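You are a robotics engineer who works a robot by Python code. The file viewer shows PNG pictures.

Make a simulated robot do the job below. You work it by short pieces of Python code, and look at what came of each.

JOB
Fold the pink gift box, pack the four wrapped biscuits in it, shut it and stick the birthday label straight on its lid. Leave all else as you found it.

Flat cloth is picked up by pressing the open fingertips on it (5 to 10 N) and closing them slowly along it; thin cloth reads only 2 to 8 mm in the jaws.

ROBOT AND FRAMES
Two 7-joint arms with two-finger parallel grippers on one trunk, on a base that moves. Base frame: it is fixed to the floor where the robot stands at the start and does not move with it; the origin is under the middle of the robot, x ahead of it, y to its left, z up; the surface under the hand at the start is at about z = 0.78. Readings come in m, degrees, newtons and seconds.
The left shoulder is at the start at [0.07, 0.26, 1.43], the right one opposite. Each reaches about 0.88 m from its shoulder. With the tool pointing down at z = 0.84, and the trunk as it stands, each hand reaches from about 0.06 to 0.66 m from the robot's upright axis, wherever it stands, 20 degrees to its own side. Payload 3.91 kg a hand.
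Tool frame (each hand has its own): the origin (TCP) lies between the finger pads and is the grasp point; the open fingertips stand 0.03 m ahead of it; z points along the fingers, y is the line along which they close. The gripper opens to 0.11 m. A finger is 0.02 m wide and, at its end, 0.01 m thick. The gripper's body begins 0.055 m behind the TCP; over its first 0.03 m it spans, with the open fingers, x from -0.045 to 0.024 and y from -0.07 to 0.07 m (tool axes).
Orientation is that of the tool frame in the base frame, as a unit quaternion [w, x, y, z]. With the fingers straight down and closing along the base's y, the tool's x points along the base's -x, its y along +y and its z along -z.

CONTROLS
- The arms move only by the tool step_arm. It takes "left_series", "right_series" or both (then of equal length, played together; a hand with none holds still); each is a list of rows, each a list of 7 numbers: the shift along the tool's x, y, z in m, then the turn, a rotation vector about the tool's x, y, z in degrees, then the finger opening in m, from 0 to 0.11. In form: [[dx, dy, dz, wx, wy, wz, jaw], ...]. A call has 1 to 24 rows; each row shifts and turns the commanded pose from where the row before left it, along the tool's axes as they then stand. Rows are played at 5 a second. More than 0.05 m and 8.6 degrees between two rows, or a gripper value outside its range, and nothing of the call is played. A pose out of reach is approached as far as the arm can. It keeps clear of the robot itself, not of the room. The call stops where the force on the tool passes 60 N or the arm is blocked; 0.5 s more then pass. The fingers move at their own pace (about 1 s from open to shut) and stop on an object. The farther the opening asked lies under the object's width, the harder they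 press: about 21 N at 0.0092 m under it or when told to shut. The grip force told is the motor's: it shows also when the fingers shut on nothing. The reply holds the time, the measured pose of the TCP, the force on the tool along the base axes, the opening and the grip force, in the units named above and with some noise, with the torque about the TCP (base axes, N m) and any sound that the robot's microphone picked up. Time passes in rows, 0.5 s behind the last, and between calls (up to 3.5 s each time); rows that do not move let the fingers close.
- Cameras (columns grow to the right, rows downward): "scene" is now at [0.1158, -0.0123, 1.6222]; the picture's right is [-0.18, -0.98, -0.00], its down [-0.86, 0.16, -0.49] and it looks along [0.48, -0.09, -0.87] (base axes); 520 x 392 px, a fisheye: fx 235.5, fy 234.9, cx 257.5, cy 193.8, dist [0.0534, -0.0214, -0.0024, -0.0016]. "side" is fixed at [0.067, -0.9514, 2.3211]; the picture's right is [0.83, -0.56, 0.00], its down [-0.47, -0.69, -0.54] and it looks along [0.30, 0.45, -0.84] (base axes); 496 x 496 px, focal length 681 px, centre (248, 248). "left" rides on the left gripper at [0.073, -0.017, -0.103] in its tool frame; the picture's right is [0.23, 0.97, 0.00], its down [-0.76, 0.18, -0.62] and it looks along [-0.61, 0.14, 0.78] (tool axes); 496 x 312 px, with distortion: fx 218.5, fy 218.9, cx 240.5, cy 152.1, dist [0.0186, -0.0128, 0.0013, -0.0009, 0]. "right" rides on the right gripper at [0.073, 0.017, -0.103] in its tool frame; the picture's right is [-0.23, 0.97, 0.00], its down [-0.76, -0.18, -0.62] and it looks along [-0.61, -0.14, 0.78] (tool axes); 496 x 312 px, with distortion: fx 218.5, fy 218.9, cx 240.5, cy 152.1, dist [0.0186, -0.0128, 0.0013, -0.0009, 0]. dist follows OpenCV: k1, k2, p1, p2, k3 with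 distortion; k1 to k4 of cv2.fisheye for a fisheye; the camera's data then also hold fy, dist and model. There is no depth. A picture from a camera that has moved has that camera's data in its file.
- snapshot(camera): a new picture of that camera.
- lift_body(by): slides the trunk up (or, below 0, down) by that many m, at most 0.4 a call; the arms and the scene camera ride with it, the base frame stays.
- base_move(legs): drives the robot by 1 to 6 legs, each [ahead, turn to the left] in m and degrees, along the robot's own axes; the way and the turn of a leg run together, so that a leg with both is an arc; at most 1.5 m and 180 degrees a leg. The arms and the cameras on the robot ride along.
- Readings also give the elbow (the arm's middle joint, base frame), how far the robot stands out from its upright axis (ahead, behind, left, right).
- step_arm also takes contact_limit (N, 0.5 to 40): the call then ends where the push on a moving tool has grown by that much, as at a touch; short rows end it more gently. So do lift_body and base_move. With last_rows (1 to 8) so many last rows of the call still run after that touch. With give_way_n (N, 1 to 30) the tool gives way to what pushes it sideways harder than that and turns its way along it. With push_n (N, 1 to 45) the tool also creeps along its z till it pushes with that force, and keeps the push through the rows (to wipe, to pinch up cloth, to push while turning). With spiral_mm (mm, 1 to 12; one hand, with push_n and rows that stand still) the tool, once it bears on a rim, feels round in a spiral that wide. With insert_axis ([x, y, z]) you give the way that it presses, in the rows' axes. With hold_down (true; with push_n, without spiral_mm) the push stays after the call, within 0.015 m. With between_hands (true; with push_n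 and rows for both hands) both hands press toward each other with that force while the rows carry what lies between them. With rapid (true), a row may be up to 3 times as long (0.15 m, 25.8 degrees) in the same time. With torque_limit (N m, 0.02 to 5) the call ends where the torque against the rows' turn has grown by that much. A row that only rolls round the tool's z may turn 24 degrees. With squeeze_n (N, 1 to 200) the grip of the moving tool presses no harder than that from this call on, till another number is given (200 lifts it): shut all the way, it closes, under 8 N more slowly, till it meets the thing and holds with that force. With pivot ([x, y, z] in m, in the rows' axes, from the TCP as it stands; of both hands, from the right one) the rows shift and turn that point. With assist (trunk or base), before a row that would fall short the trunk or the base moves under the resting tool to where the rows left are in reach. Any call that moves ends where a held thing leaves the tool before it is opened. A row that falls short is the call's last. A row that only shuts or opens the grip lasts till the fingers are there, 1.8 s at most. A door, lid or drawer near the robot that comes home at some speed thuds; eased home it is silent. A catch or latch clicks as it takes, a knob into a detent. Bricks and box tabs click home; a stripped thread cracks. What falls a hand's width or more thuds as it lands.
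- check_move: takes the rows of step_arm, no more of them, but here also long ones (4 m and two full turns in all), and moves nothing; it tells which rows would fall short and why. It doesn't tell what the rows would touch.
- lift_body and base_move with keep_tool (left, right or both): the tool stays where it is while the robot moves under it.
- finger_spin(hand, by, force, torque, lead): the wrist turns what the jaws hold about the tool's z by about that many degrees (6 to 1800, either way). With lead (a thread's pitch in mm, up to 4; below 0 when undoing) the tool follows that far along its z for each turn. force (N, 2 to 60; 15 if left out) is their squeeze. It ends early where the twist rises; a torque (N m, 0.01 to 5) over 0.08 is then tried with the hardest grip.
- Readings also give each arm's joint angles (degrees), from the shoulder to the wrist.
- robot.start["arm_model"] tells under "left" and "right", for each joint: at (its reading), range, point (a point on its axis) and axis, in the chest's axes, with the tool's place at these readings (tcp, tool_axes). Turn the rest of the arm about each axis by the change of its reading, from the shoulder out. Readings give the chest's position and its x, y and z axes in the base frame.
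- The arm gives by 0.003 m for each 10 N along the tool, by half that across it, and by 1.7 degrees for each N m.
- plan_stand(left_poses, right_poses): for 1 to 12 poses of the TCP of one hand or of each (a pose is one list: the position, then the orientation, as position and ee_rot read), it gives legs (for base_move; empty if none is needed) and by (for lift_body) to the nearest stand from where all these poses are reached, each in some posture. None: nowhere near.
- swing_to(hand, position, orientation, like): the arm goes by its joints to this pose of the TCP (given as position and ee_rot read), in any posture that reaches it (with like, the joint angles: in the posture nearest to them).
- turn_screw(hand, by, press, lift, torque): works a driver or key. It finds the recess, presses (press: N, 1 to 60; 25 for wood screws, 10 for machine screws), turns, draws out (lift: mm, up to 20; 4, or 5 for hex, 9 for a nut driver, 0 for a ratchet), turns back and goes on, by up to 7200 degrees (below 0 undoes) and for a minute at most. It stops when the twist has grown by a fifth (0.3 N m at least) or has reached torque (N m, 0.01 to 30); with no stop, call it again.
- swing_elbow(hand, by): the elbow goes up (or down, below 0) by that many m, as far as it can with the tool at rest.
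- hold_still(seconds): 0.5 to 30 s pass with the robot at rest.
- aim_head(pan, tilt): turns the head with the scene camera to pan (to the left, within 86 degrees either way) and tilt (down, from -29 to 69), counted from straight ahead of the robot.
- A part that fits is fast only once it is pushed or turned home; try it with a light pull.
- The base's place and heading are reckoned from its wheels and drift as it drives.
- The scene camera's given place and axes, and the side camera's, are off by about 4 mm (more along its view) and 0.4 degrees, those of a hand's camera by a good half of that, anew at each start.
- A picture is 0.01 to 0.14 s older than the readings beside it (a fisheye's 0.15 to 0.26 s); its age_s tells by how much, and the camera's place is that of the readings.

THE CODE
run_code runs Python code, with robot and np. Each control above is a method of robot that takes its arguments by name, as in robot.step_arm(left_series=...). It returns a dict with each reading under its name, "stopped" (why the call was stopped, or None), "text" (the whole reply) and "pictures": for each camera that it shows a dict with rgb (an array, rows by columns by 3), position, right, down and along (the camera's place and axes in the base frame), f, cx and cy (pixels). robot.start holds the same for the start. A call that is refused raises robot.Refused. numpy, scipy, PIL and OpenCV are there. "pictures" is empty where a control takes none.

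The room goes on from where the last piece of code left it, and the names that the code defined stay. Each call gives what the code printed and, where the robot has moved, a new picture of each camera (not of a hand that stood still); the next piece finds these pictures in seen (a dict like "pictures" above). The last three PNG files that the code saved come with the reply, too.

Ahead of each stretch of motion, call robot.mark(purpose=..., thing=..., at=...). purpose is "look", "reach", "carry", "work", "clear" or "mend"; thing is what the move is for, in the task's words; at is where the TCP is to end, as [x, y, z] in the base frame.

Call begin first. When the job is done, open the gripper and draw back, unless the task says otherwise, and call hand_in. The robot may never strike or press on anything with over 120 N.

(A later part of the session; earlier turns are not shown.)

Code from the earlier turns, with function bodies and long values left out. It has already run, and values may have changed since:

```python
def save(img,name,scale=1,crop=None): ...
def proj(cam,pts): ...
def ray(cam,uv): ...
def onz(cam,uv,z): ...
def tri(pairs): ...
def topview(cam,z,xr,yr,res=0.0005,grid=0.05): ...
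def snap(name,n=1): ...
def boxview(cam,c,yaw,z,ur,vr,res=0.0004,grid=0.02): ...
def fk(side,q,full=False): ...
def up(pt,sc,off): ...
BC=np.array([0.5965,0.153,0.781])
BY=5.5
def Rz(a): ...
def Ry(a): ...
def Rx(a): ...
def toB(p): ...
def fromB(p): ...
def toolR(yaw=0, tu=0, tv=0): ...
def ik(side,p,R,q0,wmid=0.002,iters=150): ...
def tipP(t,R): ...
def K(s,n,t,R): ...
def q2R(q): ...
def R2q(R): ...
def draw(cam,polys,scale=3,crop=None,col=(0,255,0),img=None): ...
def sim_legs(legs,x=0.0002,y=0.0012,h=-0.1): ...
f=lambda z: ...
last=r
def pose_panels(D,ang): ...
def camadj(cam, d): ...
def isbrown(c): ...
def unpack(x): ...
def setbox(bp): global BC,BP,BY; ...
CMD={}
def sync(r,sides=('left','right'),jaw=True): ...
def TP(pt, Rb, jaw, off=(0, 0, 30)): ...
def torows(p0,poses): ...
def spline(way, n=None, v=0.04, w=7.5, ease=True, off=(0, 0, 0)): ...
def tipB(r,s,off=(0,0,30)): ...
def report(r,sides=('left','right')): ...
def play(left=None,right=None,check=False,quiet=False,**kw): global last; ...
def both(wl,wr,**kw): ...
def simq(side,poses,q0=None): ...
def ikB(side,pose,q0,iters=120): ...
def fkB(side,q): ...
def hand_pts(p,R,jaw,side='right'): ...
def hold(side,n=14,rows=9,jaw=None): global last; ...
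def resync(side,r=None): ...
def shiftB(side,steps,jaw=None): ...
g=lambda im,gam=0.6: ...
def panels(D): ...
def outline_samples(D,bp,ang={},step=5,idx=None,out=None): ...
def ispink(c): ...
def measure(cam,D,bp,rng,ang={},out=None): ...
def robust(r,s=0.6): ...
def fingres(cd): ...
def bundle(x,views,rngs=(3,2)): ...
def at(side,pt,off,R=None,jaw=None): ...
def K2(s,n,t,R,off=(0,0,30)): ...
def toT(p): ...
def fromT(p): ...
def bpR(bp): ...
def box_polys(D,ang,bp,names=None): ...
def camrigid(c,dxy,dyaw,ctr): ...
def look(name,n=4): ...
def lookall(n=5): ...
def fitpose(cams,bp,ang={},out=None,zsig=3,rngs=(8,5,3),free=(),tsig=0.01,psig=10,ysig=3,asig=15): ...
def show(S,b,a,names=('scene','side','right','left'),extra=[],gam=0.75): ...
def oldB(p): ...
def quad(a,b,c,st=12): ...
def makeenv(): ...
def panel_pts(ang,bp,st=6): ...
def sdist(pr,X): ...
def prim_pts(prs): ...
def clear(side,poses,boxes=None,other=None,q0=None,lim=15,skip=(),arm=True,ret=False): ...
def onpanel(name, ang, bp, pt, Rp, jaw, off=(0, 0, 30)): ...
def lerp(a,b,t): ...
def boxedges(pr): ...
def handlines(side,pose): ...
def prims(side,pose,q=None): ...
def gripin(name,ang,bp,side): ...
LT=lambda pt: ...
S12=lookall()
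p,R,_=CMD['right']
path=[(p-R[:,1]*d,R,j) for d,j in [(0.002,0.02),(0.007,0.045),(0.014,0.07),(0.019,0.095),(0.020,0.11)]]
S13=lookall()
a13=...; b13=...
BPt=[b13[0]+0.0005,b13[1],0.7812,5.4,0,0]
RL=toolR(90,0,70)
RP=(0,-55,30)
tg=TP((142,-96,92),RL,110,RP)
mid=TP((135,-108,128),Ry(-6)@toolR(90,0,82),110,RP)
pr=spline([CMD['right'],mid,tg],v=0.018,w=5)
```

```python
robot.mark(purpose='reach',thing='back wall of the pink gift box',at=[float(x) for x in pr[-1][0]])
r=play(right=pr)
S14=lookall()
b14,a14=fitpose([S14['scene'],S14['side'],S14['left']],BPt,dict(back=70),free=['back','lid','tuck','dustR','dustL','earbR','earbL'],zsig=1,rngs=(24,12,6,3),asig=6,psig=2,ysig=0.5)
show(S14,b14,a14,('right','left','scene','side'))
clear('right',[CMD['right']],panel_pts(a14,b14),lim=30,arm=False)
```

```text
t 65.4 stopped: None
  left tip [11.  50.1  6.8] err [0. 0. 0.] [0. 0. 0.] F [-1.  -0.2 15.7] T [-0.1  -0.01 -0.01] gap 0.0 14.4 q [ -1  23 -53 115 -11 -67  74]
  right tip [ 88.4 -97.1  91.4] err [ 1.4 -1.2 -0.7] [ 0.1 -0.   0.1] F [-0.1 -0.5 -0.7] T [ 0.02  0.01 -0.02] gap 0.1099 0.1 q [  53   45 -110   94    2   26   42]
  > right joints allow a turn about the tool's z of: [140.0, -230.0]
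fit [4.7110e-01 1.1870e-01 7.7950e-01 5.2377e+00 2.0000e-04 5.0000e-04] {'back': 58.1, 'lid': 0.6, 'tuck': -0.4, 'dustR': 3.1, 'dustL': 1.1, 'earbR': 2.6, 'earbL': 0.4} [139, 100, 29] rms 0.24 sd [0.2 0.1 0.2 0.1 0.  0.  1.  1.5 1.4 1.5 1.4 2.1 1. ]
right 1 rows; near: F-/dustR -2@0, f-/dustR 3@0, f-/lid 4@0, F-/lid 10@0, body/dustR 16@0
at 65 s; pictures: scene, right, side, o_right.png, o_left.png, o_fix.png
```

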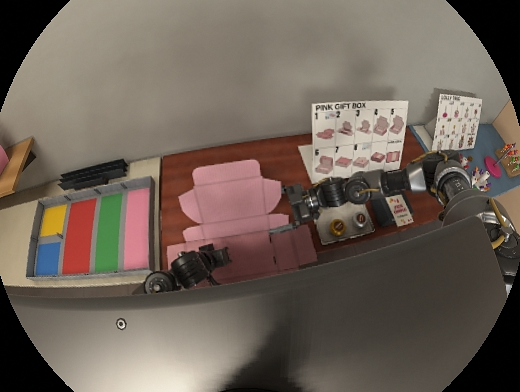

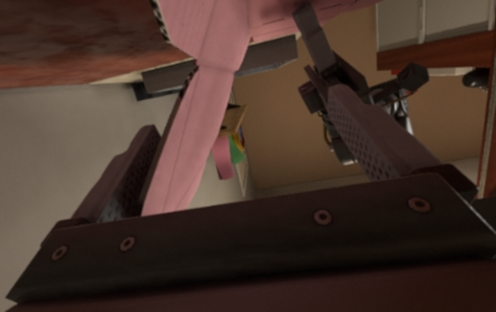

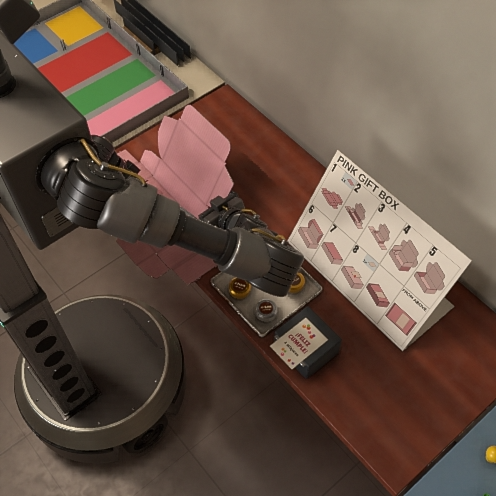

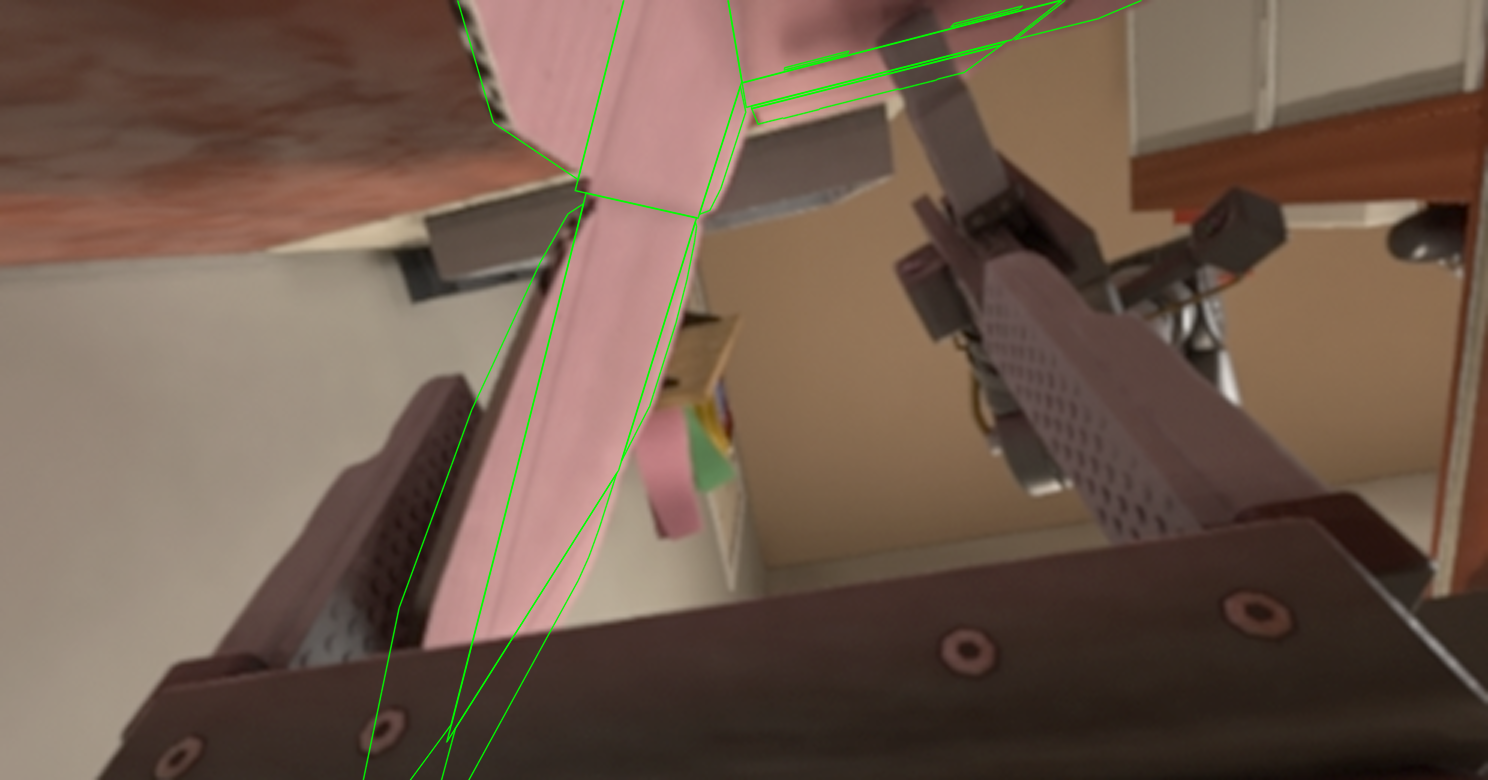

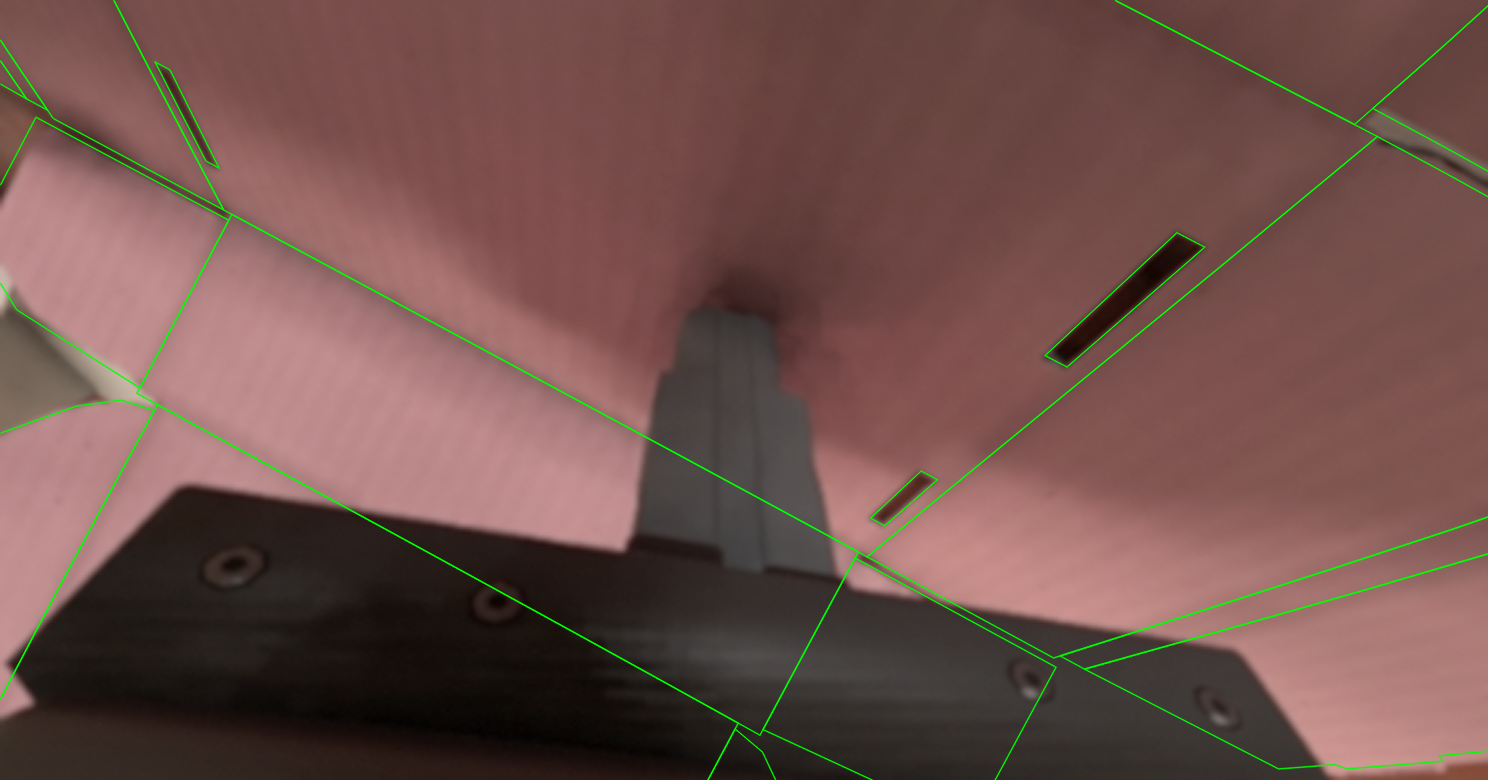

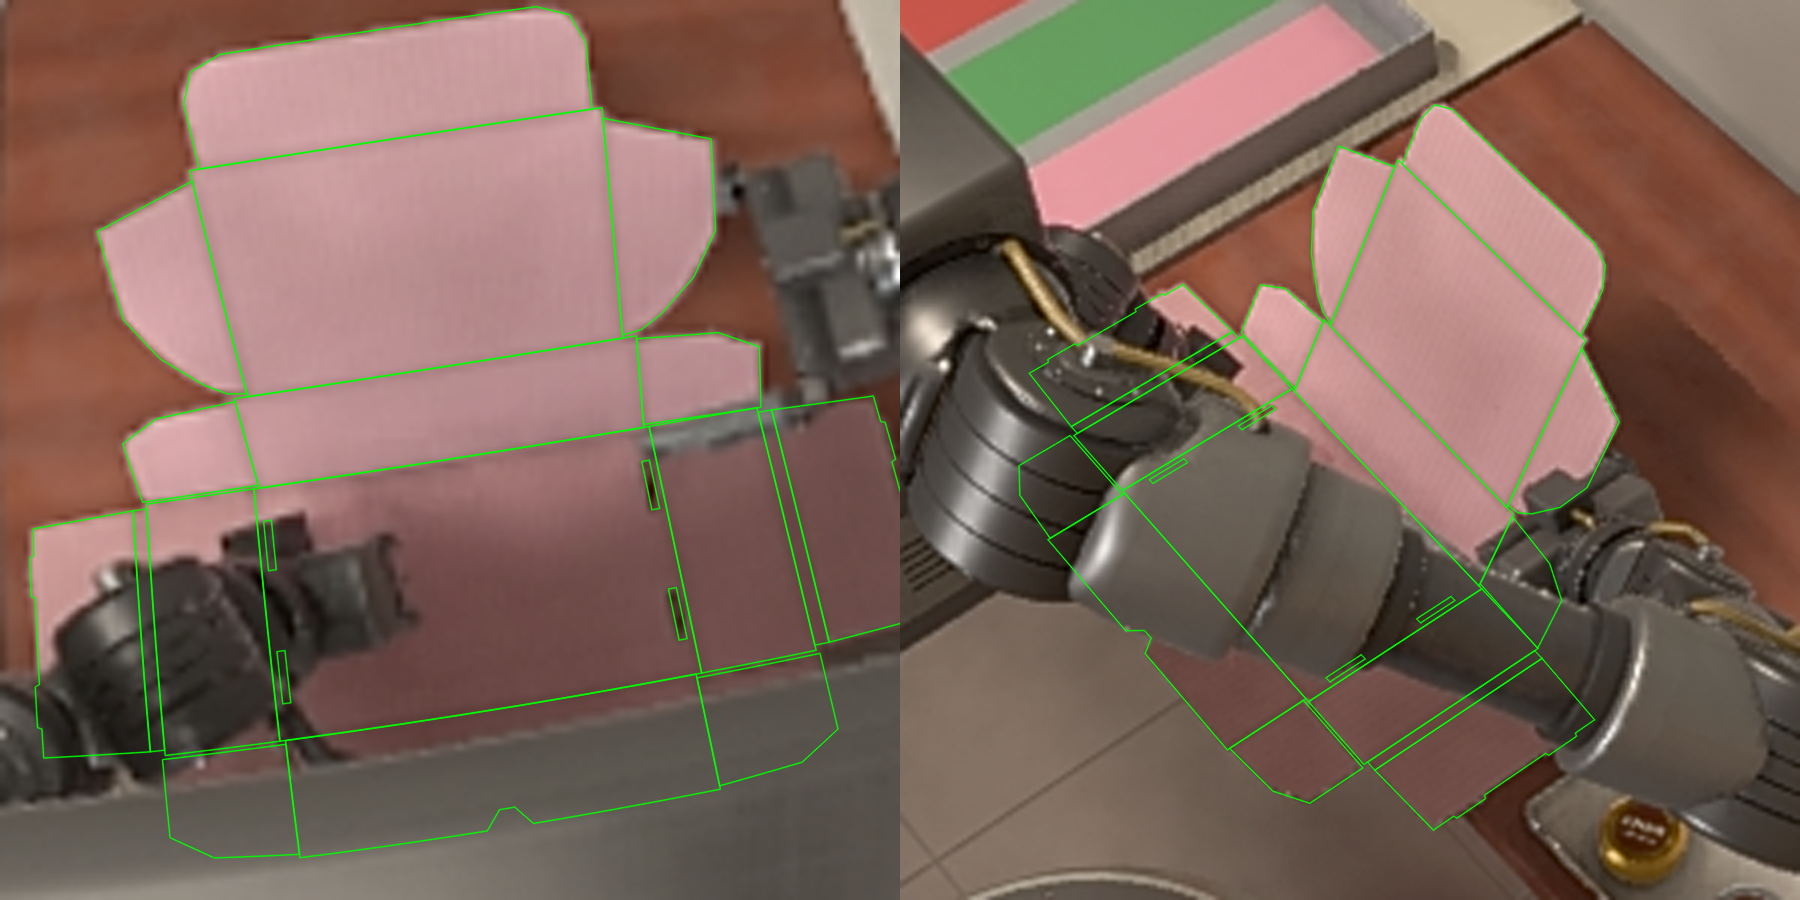

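```python
BPt=[0.4714,0.1187,0.7812,5.3,0,0]; setbox(BPt); resync('right'); sync(last,['left'])
a14=dict(back=59,lid=0.6,dustR=2)
RG=Rz(10)@toolR(0,0,90); GP=(212,-93,0)
gp=onpanel('lid',a14,BPt,GP,RG,26)
mid=onpanel('lid',a14,BPt,(195,-97,28),Rz(15)@Ry(-14)@toolR(0,0,90),75)
pr=spline([CMD['right'],mid,gp],v=0.016,w=6)
qs=clear('right',pr,panel_pts(a14,BPt),lim=12)
st=[dict(back=b,lid=np.interp(b,[59,100,135],[0.6,5,6])) for b in np.linspace(59,135,12)]
pb=[onpanel('lid',a,BPt,GP,RG,0) for a in st]
FL=toolR(-90,45); 
def nearpad(side,jaw): return (0,-jaw/2,30) if side=='left' else (0,jaw/2,30)
print(np.round(FL,2))
wait=TP((-140,222,-8),FL,45,nearpad('left',45))
wl=[TP((0,75,35),toolR(0,25,-20),10),TP((-50,170,65),toolR(-45,35,-10),35),wait]
pl=spline([CMD['left']]+wl,v=0.035)
ql=clear('left',pl,panel_pts(a14,BPt),other=[gp],lim=15)
clear('right',pb,lambda i:panel_pts(st[i],BPt),q0=qs[-1][0],other=[wait],skip=('dustR','lid'),lim=20)
clear('left',[wait]*12,lambda i:panel_pts(st[i],BPt),arm=False,other=False,lim=25)
fw=[TP((-122,40,-16),FL,45,nearpad('left',45)),TP((-100,40,30),FL,45,nearpad('left',45)),TP((-38,40,34),FL,45,nearpad('left',45))]
play(left=pl+fw,check=True); play(right=pr+pb,check=True)
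```

```text
right 7 rows; near: F-/dustR 1@0, f-/lid 4@2, f-/dustR 4@2, F-/lid 10@1, body/dustR 10@1
   q end [ 44  39 -83  77 -22  47  62] min margin 43 max err 0.0000
[[-0.    0.71  0.71]
 [ 1.    0.    0.  ]
 [-0.    0.71 -0.71]]
left 19 rows; near: f+/base 11@0, f+/table 11@0
   q end [-37  31 -55 120  58 -24 -84] min margin 9 max err 0.0000
right 12 rows; near: cam/tray 14@11
   q end [ 16  50 -80 103  -1  28 -29] min margin 38 max err 0.0000
left 12 rows; near: 
22 rows: left hand would fall short: row 20, 21 (row 20: the arm would meet the robot's body; short by 0.072 m and 0.0 degrees; another posture of the arm reaches the last pose; with assist the robot looks for a place from which the rows are in reach)
19 rows: every row is in reach
at 65 s; pictures: scene, side
```

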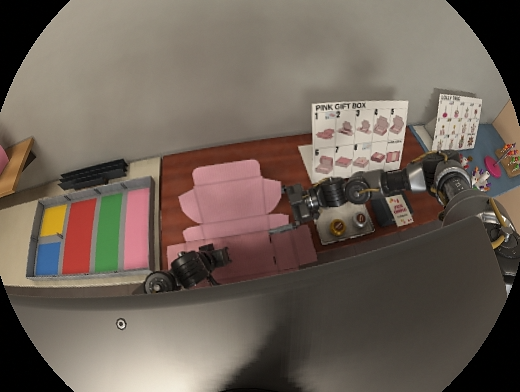

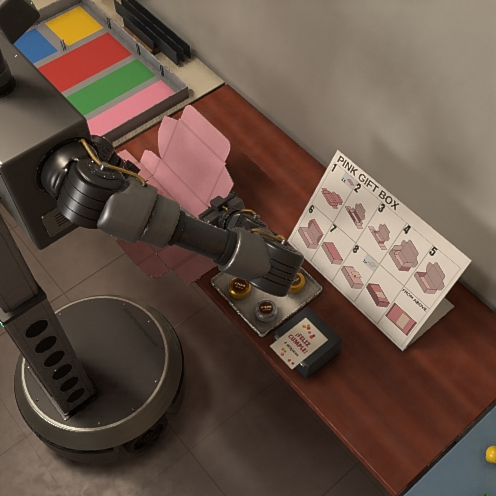

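```python
RG=Rz(12)@toolR(0,0,90); GP=(210,-93,0)
gp=onpanel('lid',a14,BPt,GP,RG,24)
pr=spline([CMD['right'],mid,gp],v=0.016,w=6)
pr+= [(gp[0],gp[1],0.0)]*2
robot.mark(purpose='reach',thing='lid of the pink gift box',at=[float(x) for x in gp[0]])
r=play(right=pr,squeeze_n=21)
S15=lookall()
b15,a15=fitpose([S15['scene'],S15['side'],S15['left']],BPt,a14,free=['back','lid','tuck','dustR','dustL','earbR','earbL'],zsig=1,rngs=(8,6,3),asig=3,psig=2,ysig=0.5)
resync('right'); print(np.round(gripin('lid',a15,b15,'right')[0],1))
```

```text
t 68.1 stopped: None
  left tip [10.9 50.   6.8] err [0. 0. 0.] [0. 0. 0.] F [ 0.6 -0.2 16.4] T [-0.09 -0.05  0.02] gap 0.0 14.1 q [ -1  23 -53 115 -11 -67  74]
  right tip [141.7 -92.9 122.7] err [-0.7  0.   2.7] [ 0.1 -0.3 -0. ] F [1.9 0.1 1.1] T [-0.02 -0.01 -0.05] gap 0.0026 21.4 q [ 52  39 -99  79  -6  47  72]
  > right joints allow a turn about the tool's z of: [140.0, -280.0]
fit [4.7100e-01 1.1860e-01 7.7970e-01 5.2333e+00 2.0000e-04 2.0000e-04] {'back': 58.8, 'lid': 1.0, 'tuck': 0.1, 'dustR': -0.2, 'dustL': 1.2, 'earbR': 0.5, 'earbL': 0.6} [149, 107, 32] rms 0.24 sd [0.2 0.1 0.2 0.1 0.  0.  0.7 1.  1.2 1.7 1.3 0.5 0.8]
[213.5 -92.7   2.3]
at 68 s; pictures: scene, right, side
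```

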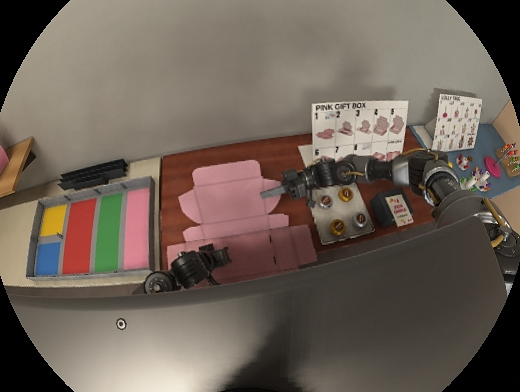

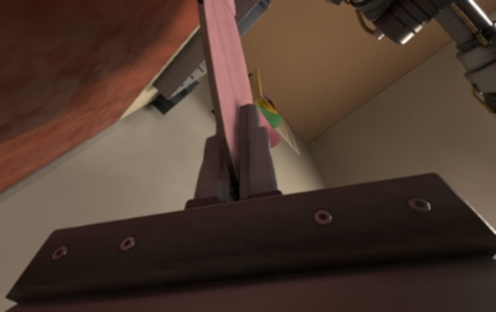

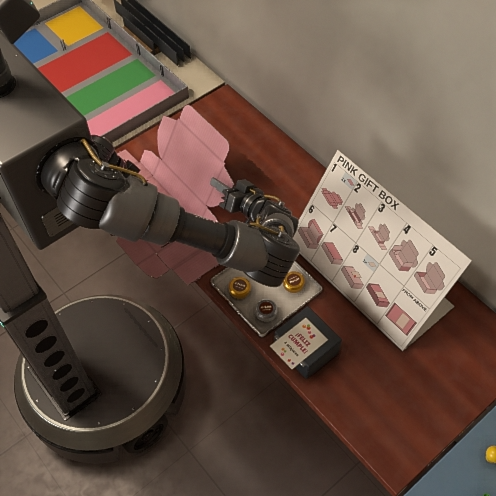

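```python
GPa,RGa=gripin('lid',dict(back=59,lid=1),BPt,'right'); print(np.round(GPa,1))
wait=TP((-48,224,52),FL,45,nearpad('left',45))
wl=[TP((5,80,38),toolR(-5,25,-20),10),TP((-20,175,62),toolR(-45,35,-10),35),wait]
pl=spline([CMD['left']]+wl,v=0.038)
n=len(pl); print(n)
bs=np.r_[59,59,60,np.linspace(64,131,11),134,135]
st=[dict(back=b,lid=np.interp(b,[59,100,135],[1,6,7])) for b in bs]
pb=[onpanel('lid',a,BPt,GPa+np.array([0,0,-1.5])*min(1,i/8),RGa,0) for i,a in enumerate(st)]
N=max(len(pl),len(pb)); pl+= [pl[-1]]*(N-len(pl)); pb+=[pb[-1]]*(N-len(pb)); st+=[st[-1]]*(N-len(st))
clear('left',pl,lambda i:panel_pts(st[i],BPt),other=pb,lim=20)
clear('right',pb,lambda i:panel_pts(st[i],BPt),other=pl,skip=('dustR','lid'),lim=20)
c=play(pl,pb,check=True)
```

```text
[212.  -93.    1.4]
16
left 16 rows; near: f+/base 14@0, f+/table 14@0, f-/base 19@0, f-/table 19@0
   q end [-31  25 -44 132  54 -42 -98] min margin 11 max err 0.0000
right 16 rows; near: cam/tray 18@15
   q end [ 15  51 -81 105   1  26 -29] min margin 36 max err 0.0000
16 rows: every row is in reach
at 68 s; pictures: scene, side
```

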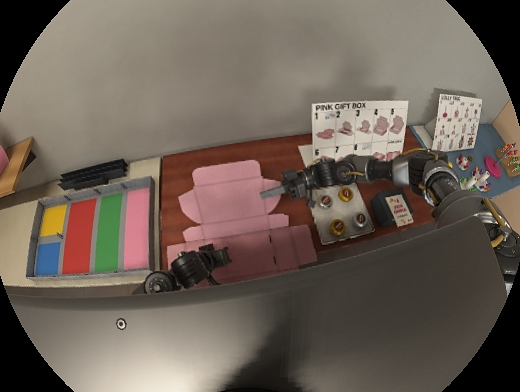

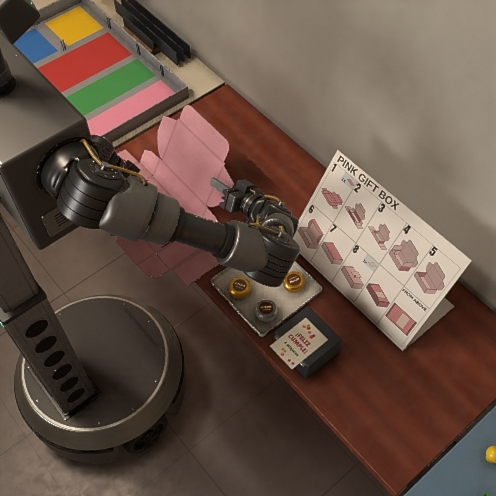

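```python
robot.mark(purpose='work',thing='back wall of the pink gift box',at=[float(x) for x in pb[-1][0]])
r=play(pl,pb)
S16=lookall()
b16,a16=fitpose([S16['scene'],S16['side']],BPt,st[-1],free=['back','lid'],zsig=1,rngs=(16,8,6,3),asig=4,psig=6,ysig=1,tsig=1)
show(S16,b16,a16,('left','scene','side'))
```

```text
t 71.7 stopped: None
  left tip [-31.4 222.6  63.7] err [ 0.9 -1.6 -3.9] [ 0.7  0.7 -0. ] F [-0.2  0.2 -1.6] T [ 0.01 -0.02 -0.01] gap 0.0441 0.1 q [-23  30 -57 131  67 -43 -98]
  right tip [-33.1 -92.3  92.9] err [ 0.2  0.6 -0.5] [ 0.2 -0.4  0. ] F [-0.5 -0.5  4.6] T [ 0.16 -0.15  0.05] gap 0.0026 21.2 q [  34   48 -114  104   26   25  -21]
  > left joints allow a turn about the tool's z of: [70.0, -270.0]
  > right joints allow a turn about the tool's z of: [200.0, -160.0]
fit [ 0.4723  0.1184  0.7814  5.5029  0.5971 -0.1882] {'back': 135.1, 'lid': 6.4} [39, 40] rms 0.35 sd [0.5 0.7 0.8 0.1 0.8 0.2 1.1 2.9]
at 72 s; pictures: scene, right, left, side, o_left.png, o_fix.png
```

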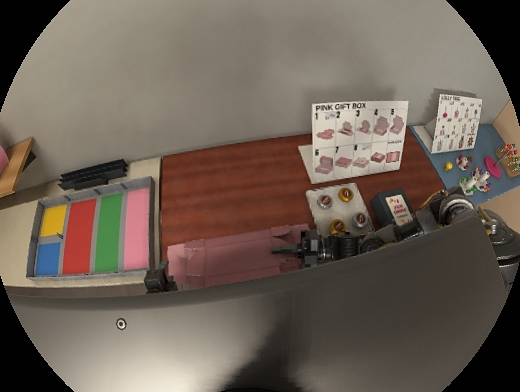

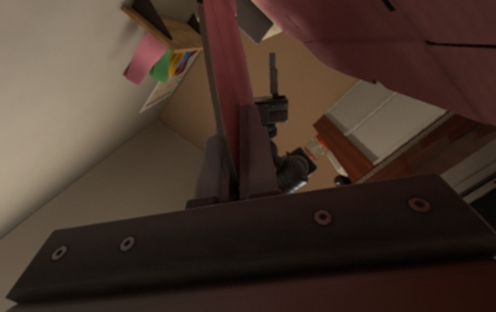

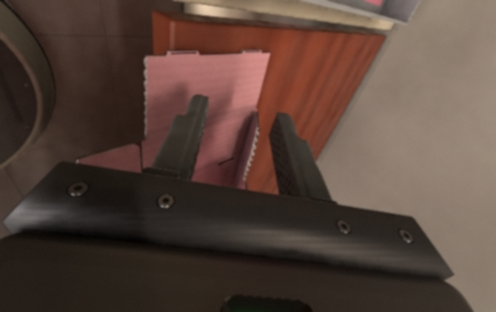

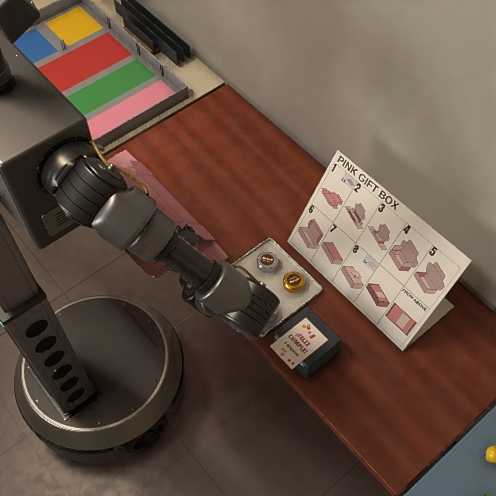

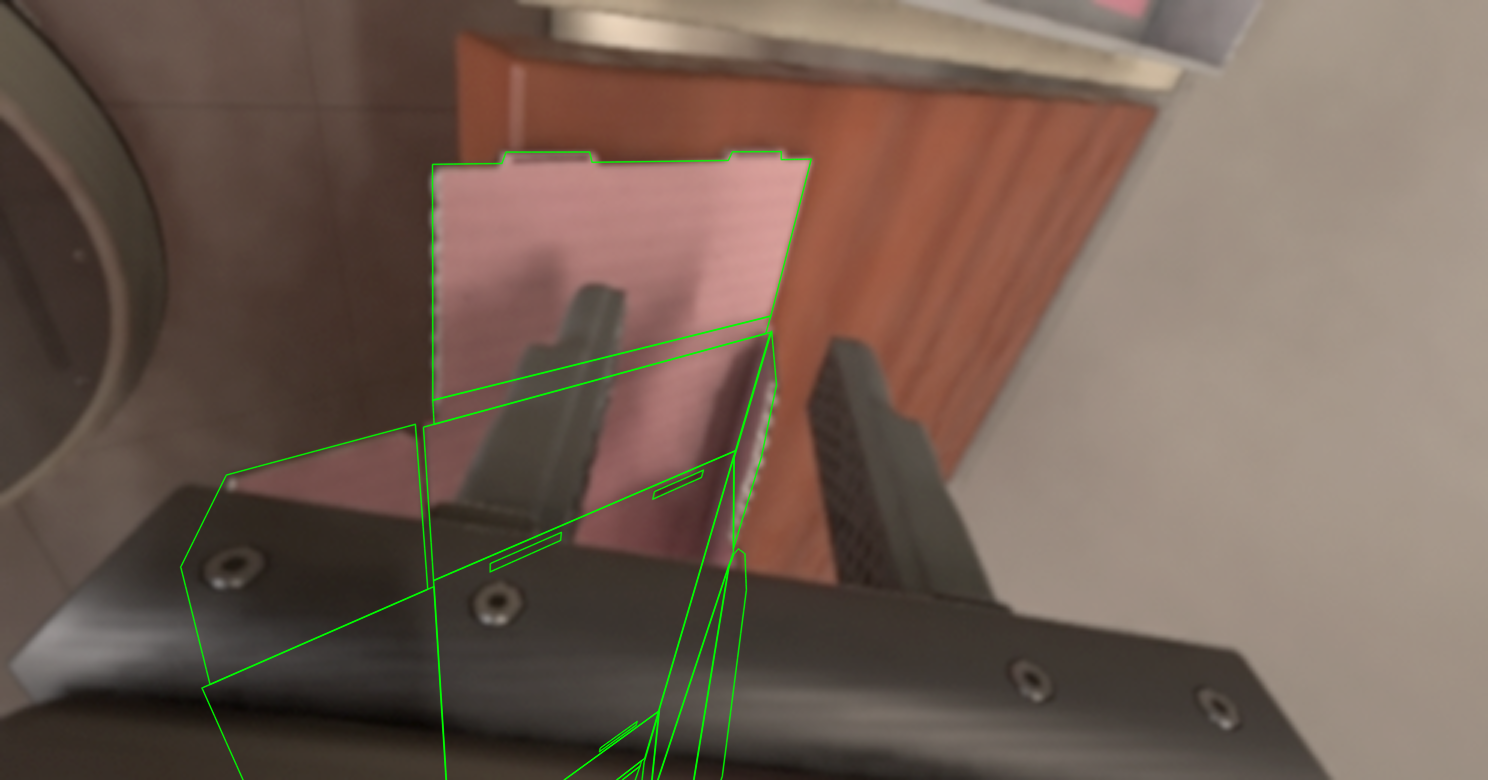

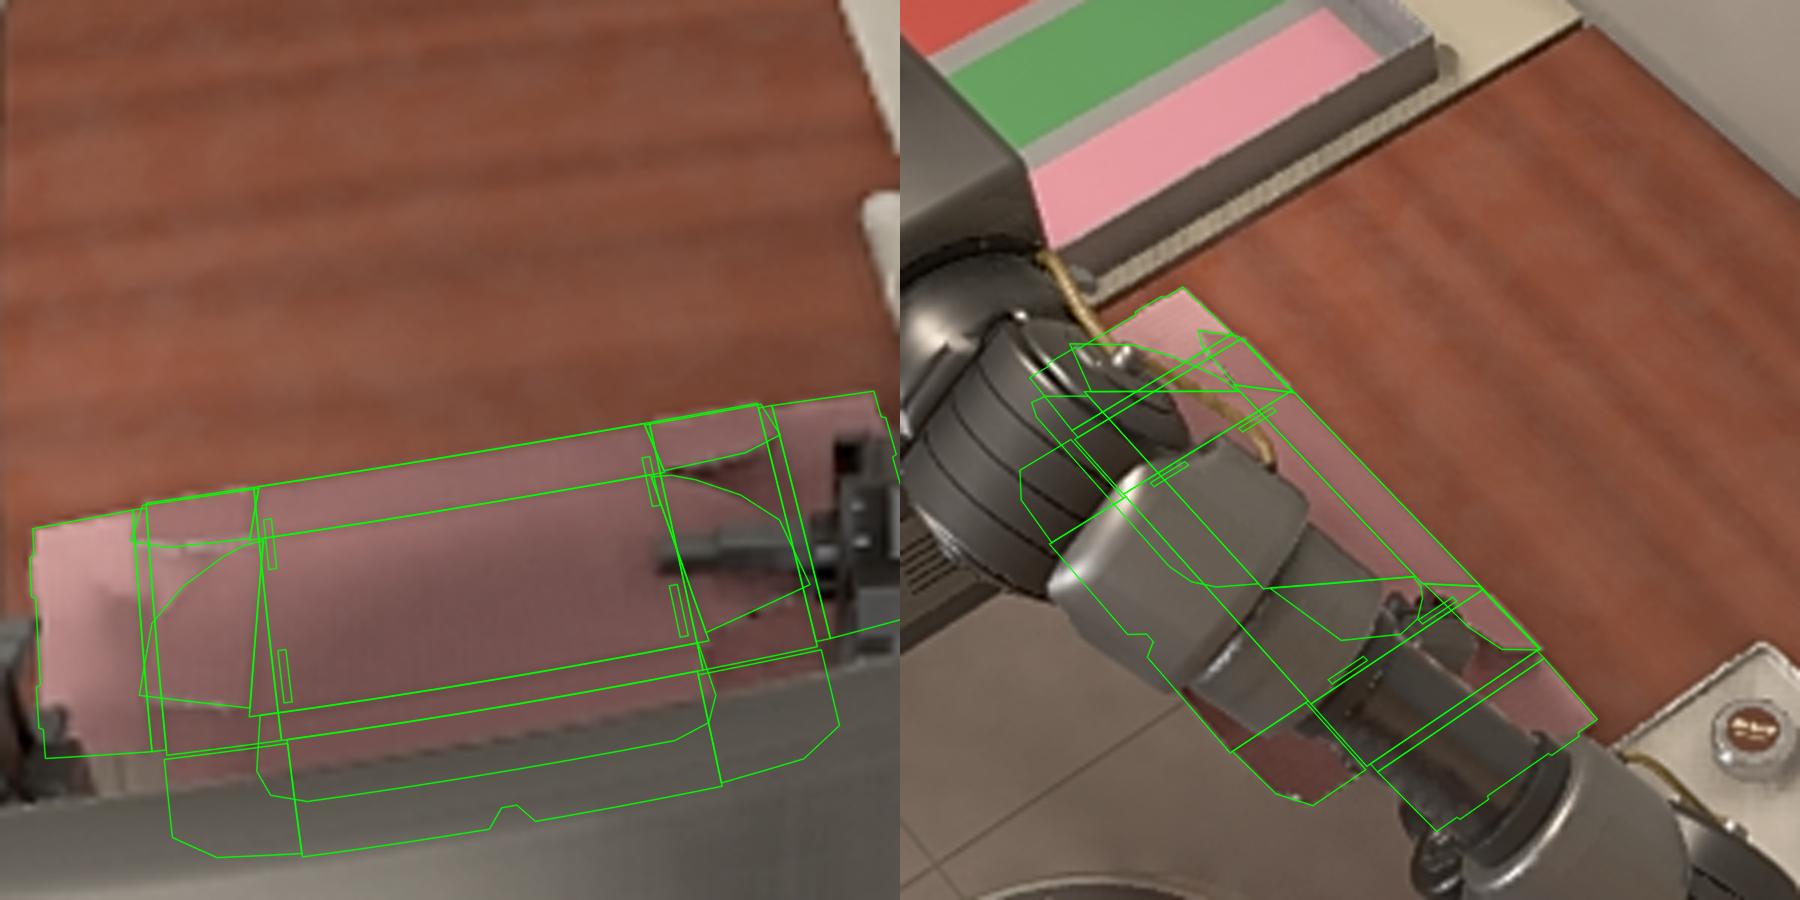

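```python
def crease_moment(r,side,pt,axis):
    F=np.array(r.get(side+'_mean force',r[side+'_wrist_force']));T=np.array(r[side+'_ft_torque']); p=np.array(r[side+'_position'])
    return (T+np.cross(p-fromB(np.array(pt)/1000),F))@(Rz(BY)@np.array(axis,float)),np.round(F@Rz(BY),2),np.round(T@Rz(BY),2)
for s in (1,2,2):
    r=robot.hold_still(seconds=s); print(r['t'],crease_moment(r,'right',(72,0,1.5),(0,1,0)),r.get('left_mean force'))
last=r
```

```text
72.7 (np.float64(0.24833581525929002), array([ 0.12, -0.86,  3.91]), array([ 0.14, -0.19,  0.05])) [-0.09, -0.25, 0.11]
74.7 (np.float64(0.21153133609093233), array([-0.37, -0.98,  3.5 ]), array([ 0.1 , -0.14,  0.04])) [-0.02, 0.09, -0.19]
76.7 (np.float64(0.18331982061308272), array([-0.45, -0.87,  3.42]), array([ 0.12, -0.15,  0.02])) [-0.05, -0.05, 0.15]
at 77 s; pictures: scene, side
```

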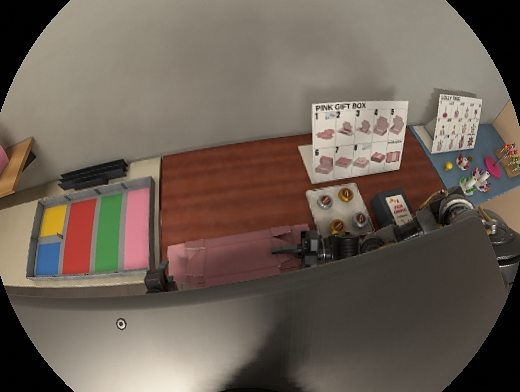

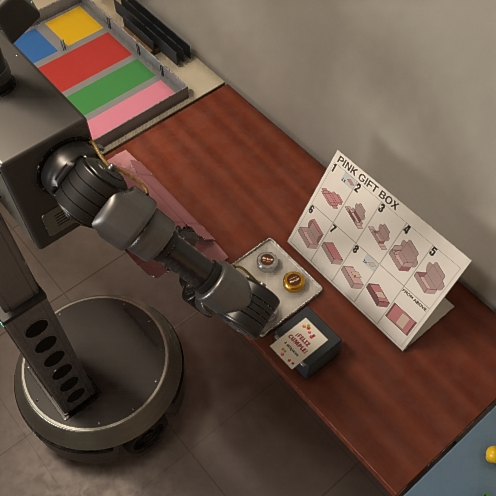

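```python
resync('right')
bs=[132,126,119,112,105,98,93,90]
st=[dict(back=b,lid=np.interp(b,[90,135],[0,7])) for b in bs]
pb=[onpanel('lid',a,BPt,GPa+np.array([0.3,0,-1.5]),RGa,0) for a in st]
print(np.round((onpanel('lid',dict(back=135,lid=7),BPt,GPa+np.array([0,0,-1.5]),RGa,0)[0]-CMD['right'][0])*1000,1))
e=pb[-1]; pb+=[(e[0],e[1],0.085)]
robot.mark(purpose='work',thing='back wall of the pink gift box',at=[float(x) for x in e[0]])
r=play(right=pb)
S17=lookall()
b17,a17=fitpose([S17['scene'],S17['side']],BPt,dict(back=90),free=['back','lid','tuck','dustR','dustL','earbR','earbL'],zsig=1,rngs=(24,12,6,3),asig=6,psig=5,ysig=1)
show(S17,b17,a17,('right','left','scene','side'))
```

```text
[ 0.3 -0.6  0.9]
t 79.4 stopped: None
  left tip [-31.  222.7  63.6] err [ 1.3 -1.4 -4. ] [ 0.5  0.7 -0. ] F [ 0.3 -0.  -0.9] T [0.03 0.01 0.03] gap 0.0441 0.0 q [-23  30 -57 131  67 -43 -98]
  right tip [ 71.3 -93.4 140. ] err [-0.6 -0.4 -1.6] [0.1 0.1 0.2] F [ 0.3  0.5 -0.3] T [-0.02  0.02 -0.02] gap 0.0853 0.6 q [  51   48 -107  100    5   29   42]
  > right joints allow a turn about the tool's z of: [140.0, -220.0]
fit [ 4.7170e-01  1.1750e-01  7.8090e-01  5.4457e+00 -1.0000e-04 -1.0000e-04] {'back': 75.8, 'lid': -0.5, 'tuck': 0.0, 'dustR': 0.4, 'dustL': 2.5, 'earbR': -1.5, 'earbL': -0.6} [140, 86] rms 0.22 sd [0.5 0.3 0.5 0.1 0.  0.  1.  1.4 1.2 1.6 1.4 1.4 0.9]
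at 79 s; pictures: scene, right, side, o_right.png, o_left.png, o_fix.png
```

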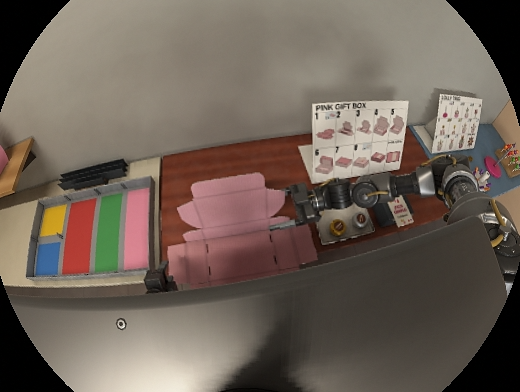

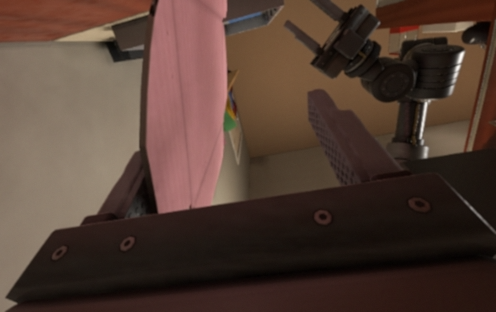

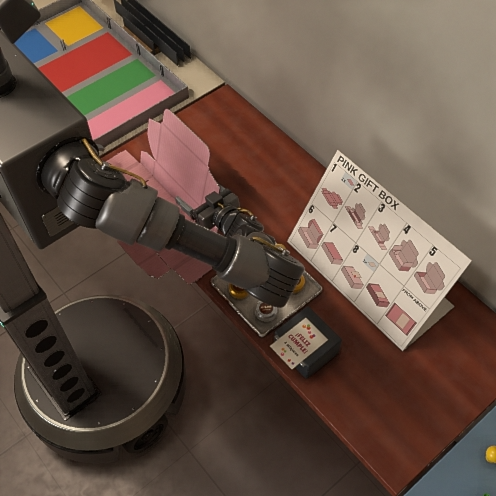

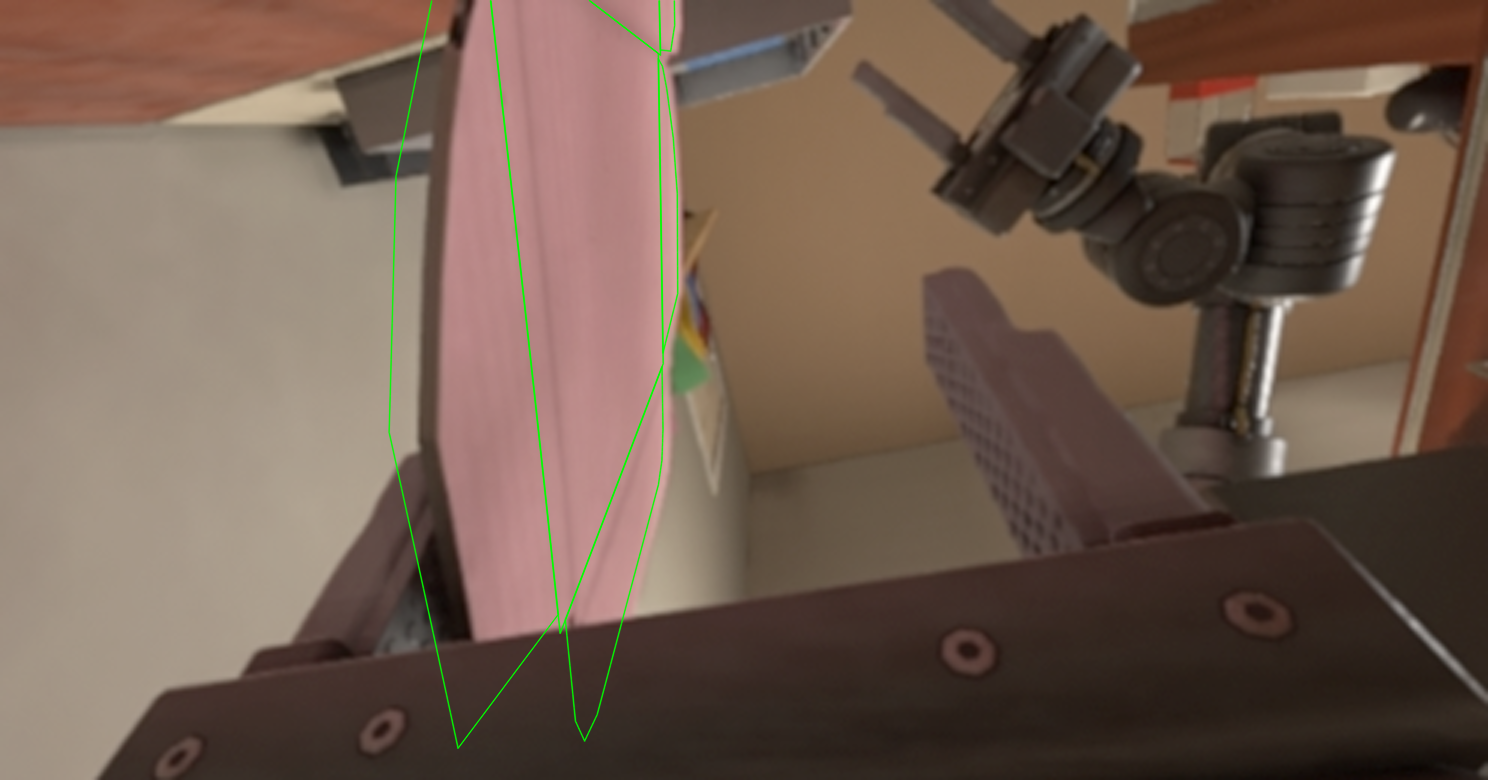

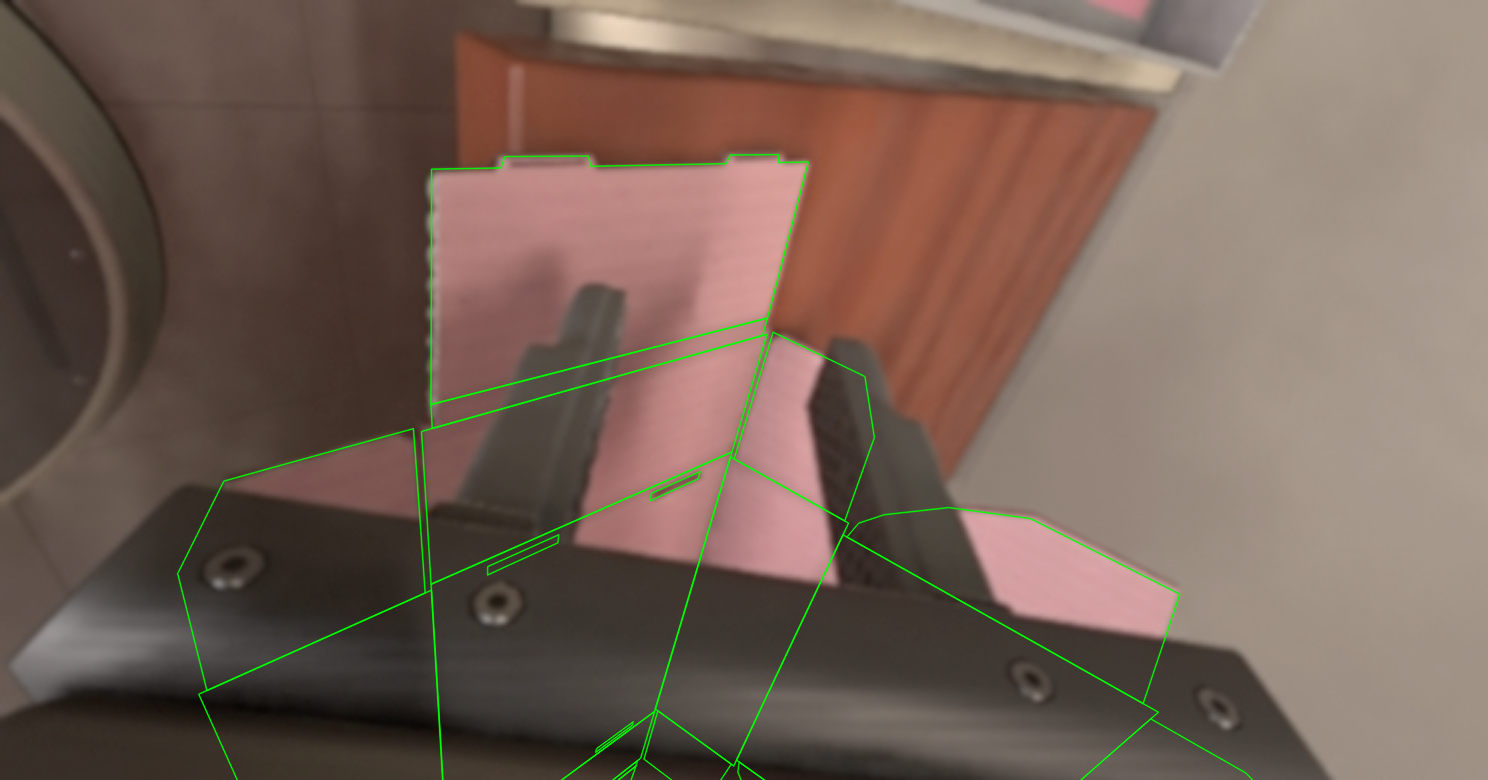

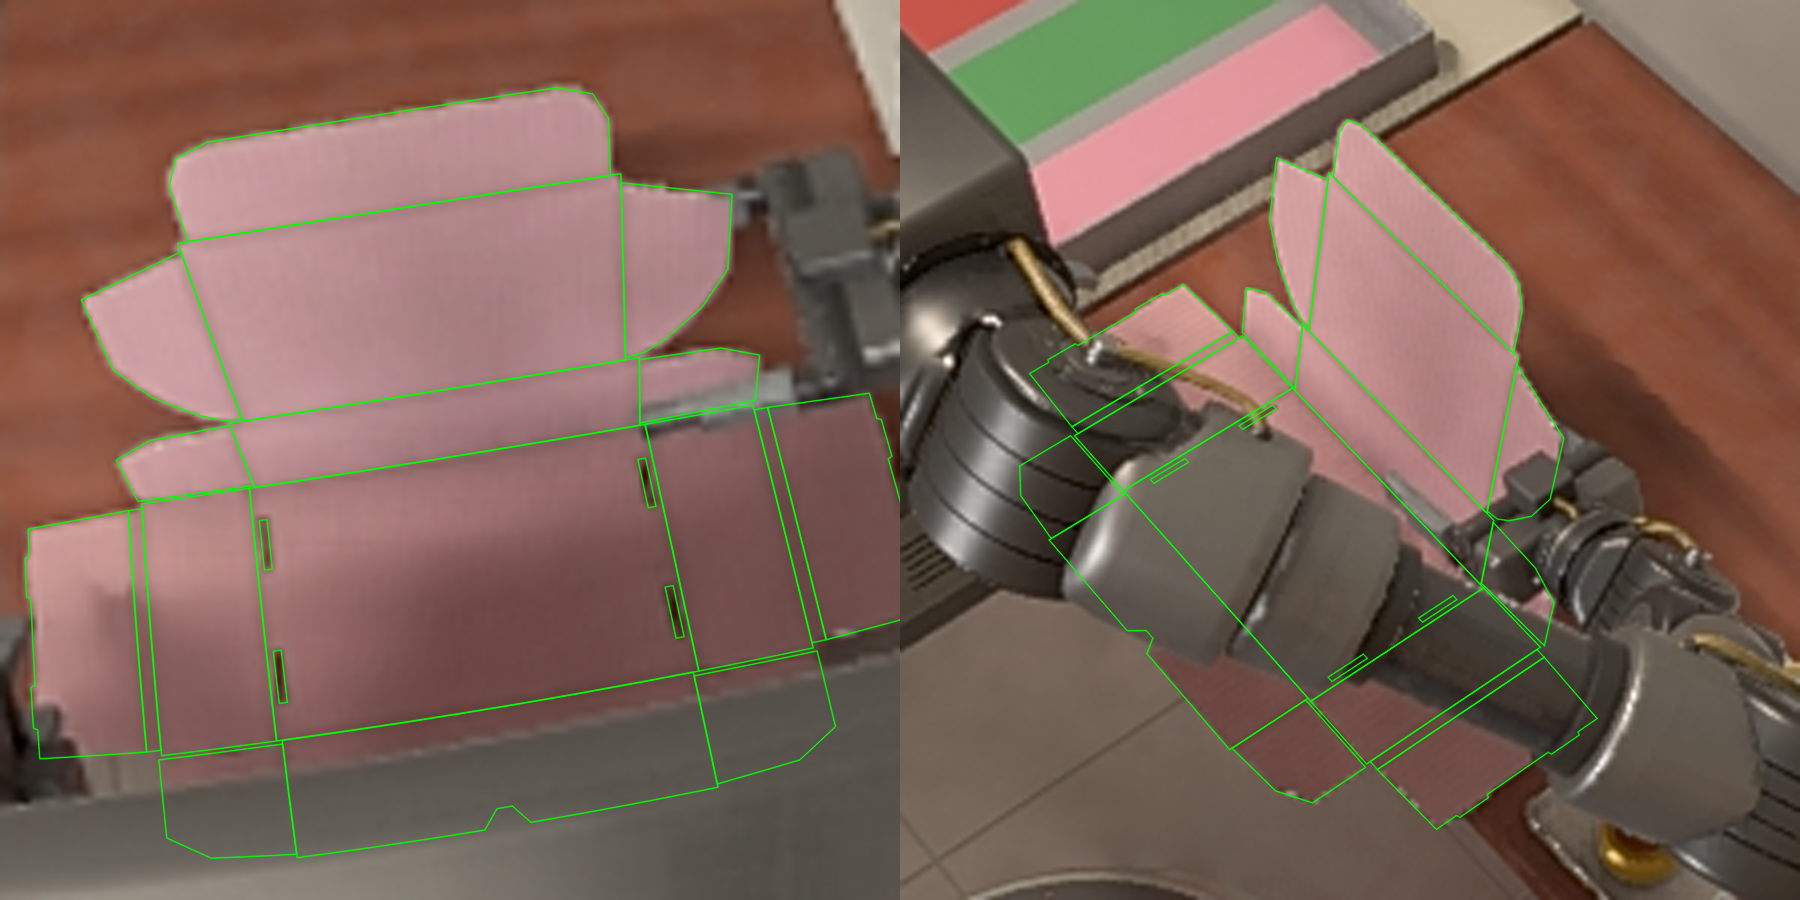

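```python
BPt=[0.4717,0.1178,0.7812,5.45,0,0]; setbox(BPt); resync('right'); resync('left'); ANG=dict(back=76)
p,R,j=CMD['right']
w1=(p-0.045*R[:,2]+Rz(BY)@np.array([0.012,0,0]),R,0.09)
w2=TP((84,-182,160),Rz(-6)@toolR(80,0,68),80)
pr=spline([CMD['right'],w1,w2],v=0.03)
clear('right',pr,panel_pts(ANG,BPt),lim=20)
ride=[(w2[0]+Rz(6.2)@np.array([-d,0,0]),w2[1],w2[2]) for d in np.linspace(0,0.088,8)]
clear('right',ride,panel_pts(ANG,BPt),lim=20,arm=False,other=False)
clear('left',[(CMD['left'][0]+Rz(6.2)@np.array([-d,0,0]),CMD['left'][1],0.045) for d in np.linspace(0,0.088,8)],panel_pts(ANG,BPt),lim=20,arm=False,other=False)
c=play(right=pr,check=True)
```

```text
right 5 rows; near: F-/dustR 7@0, f-/dustR 8@0, f-/lid 10@0
   q end [ 45  62 -89 108 -13  24  50] min margin 36 max err 0.0000
right 8 rows; near: 
left 8 rows; near: 
5 rows: every row is in reach
at 79 s; pictures: scene, side
```

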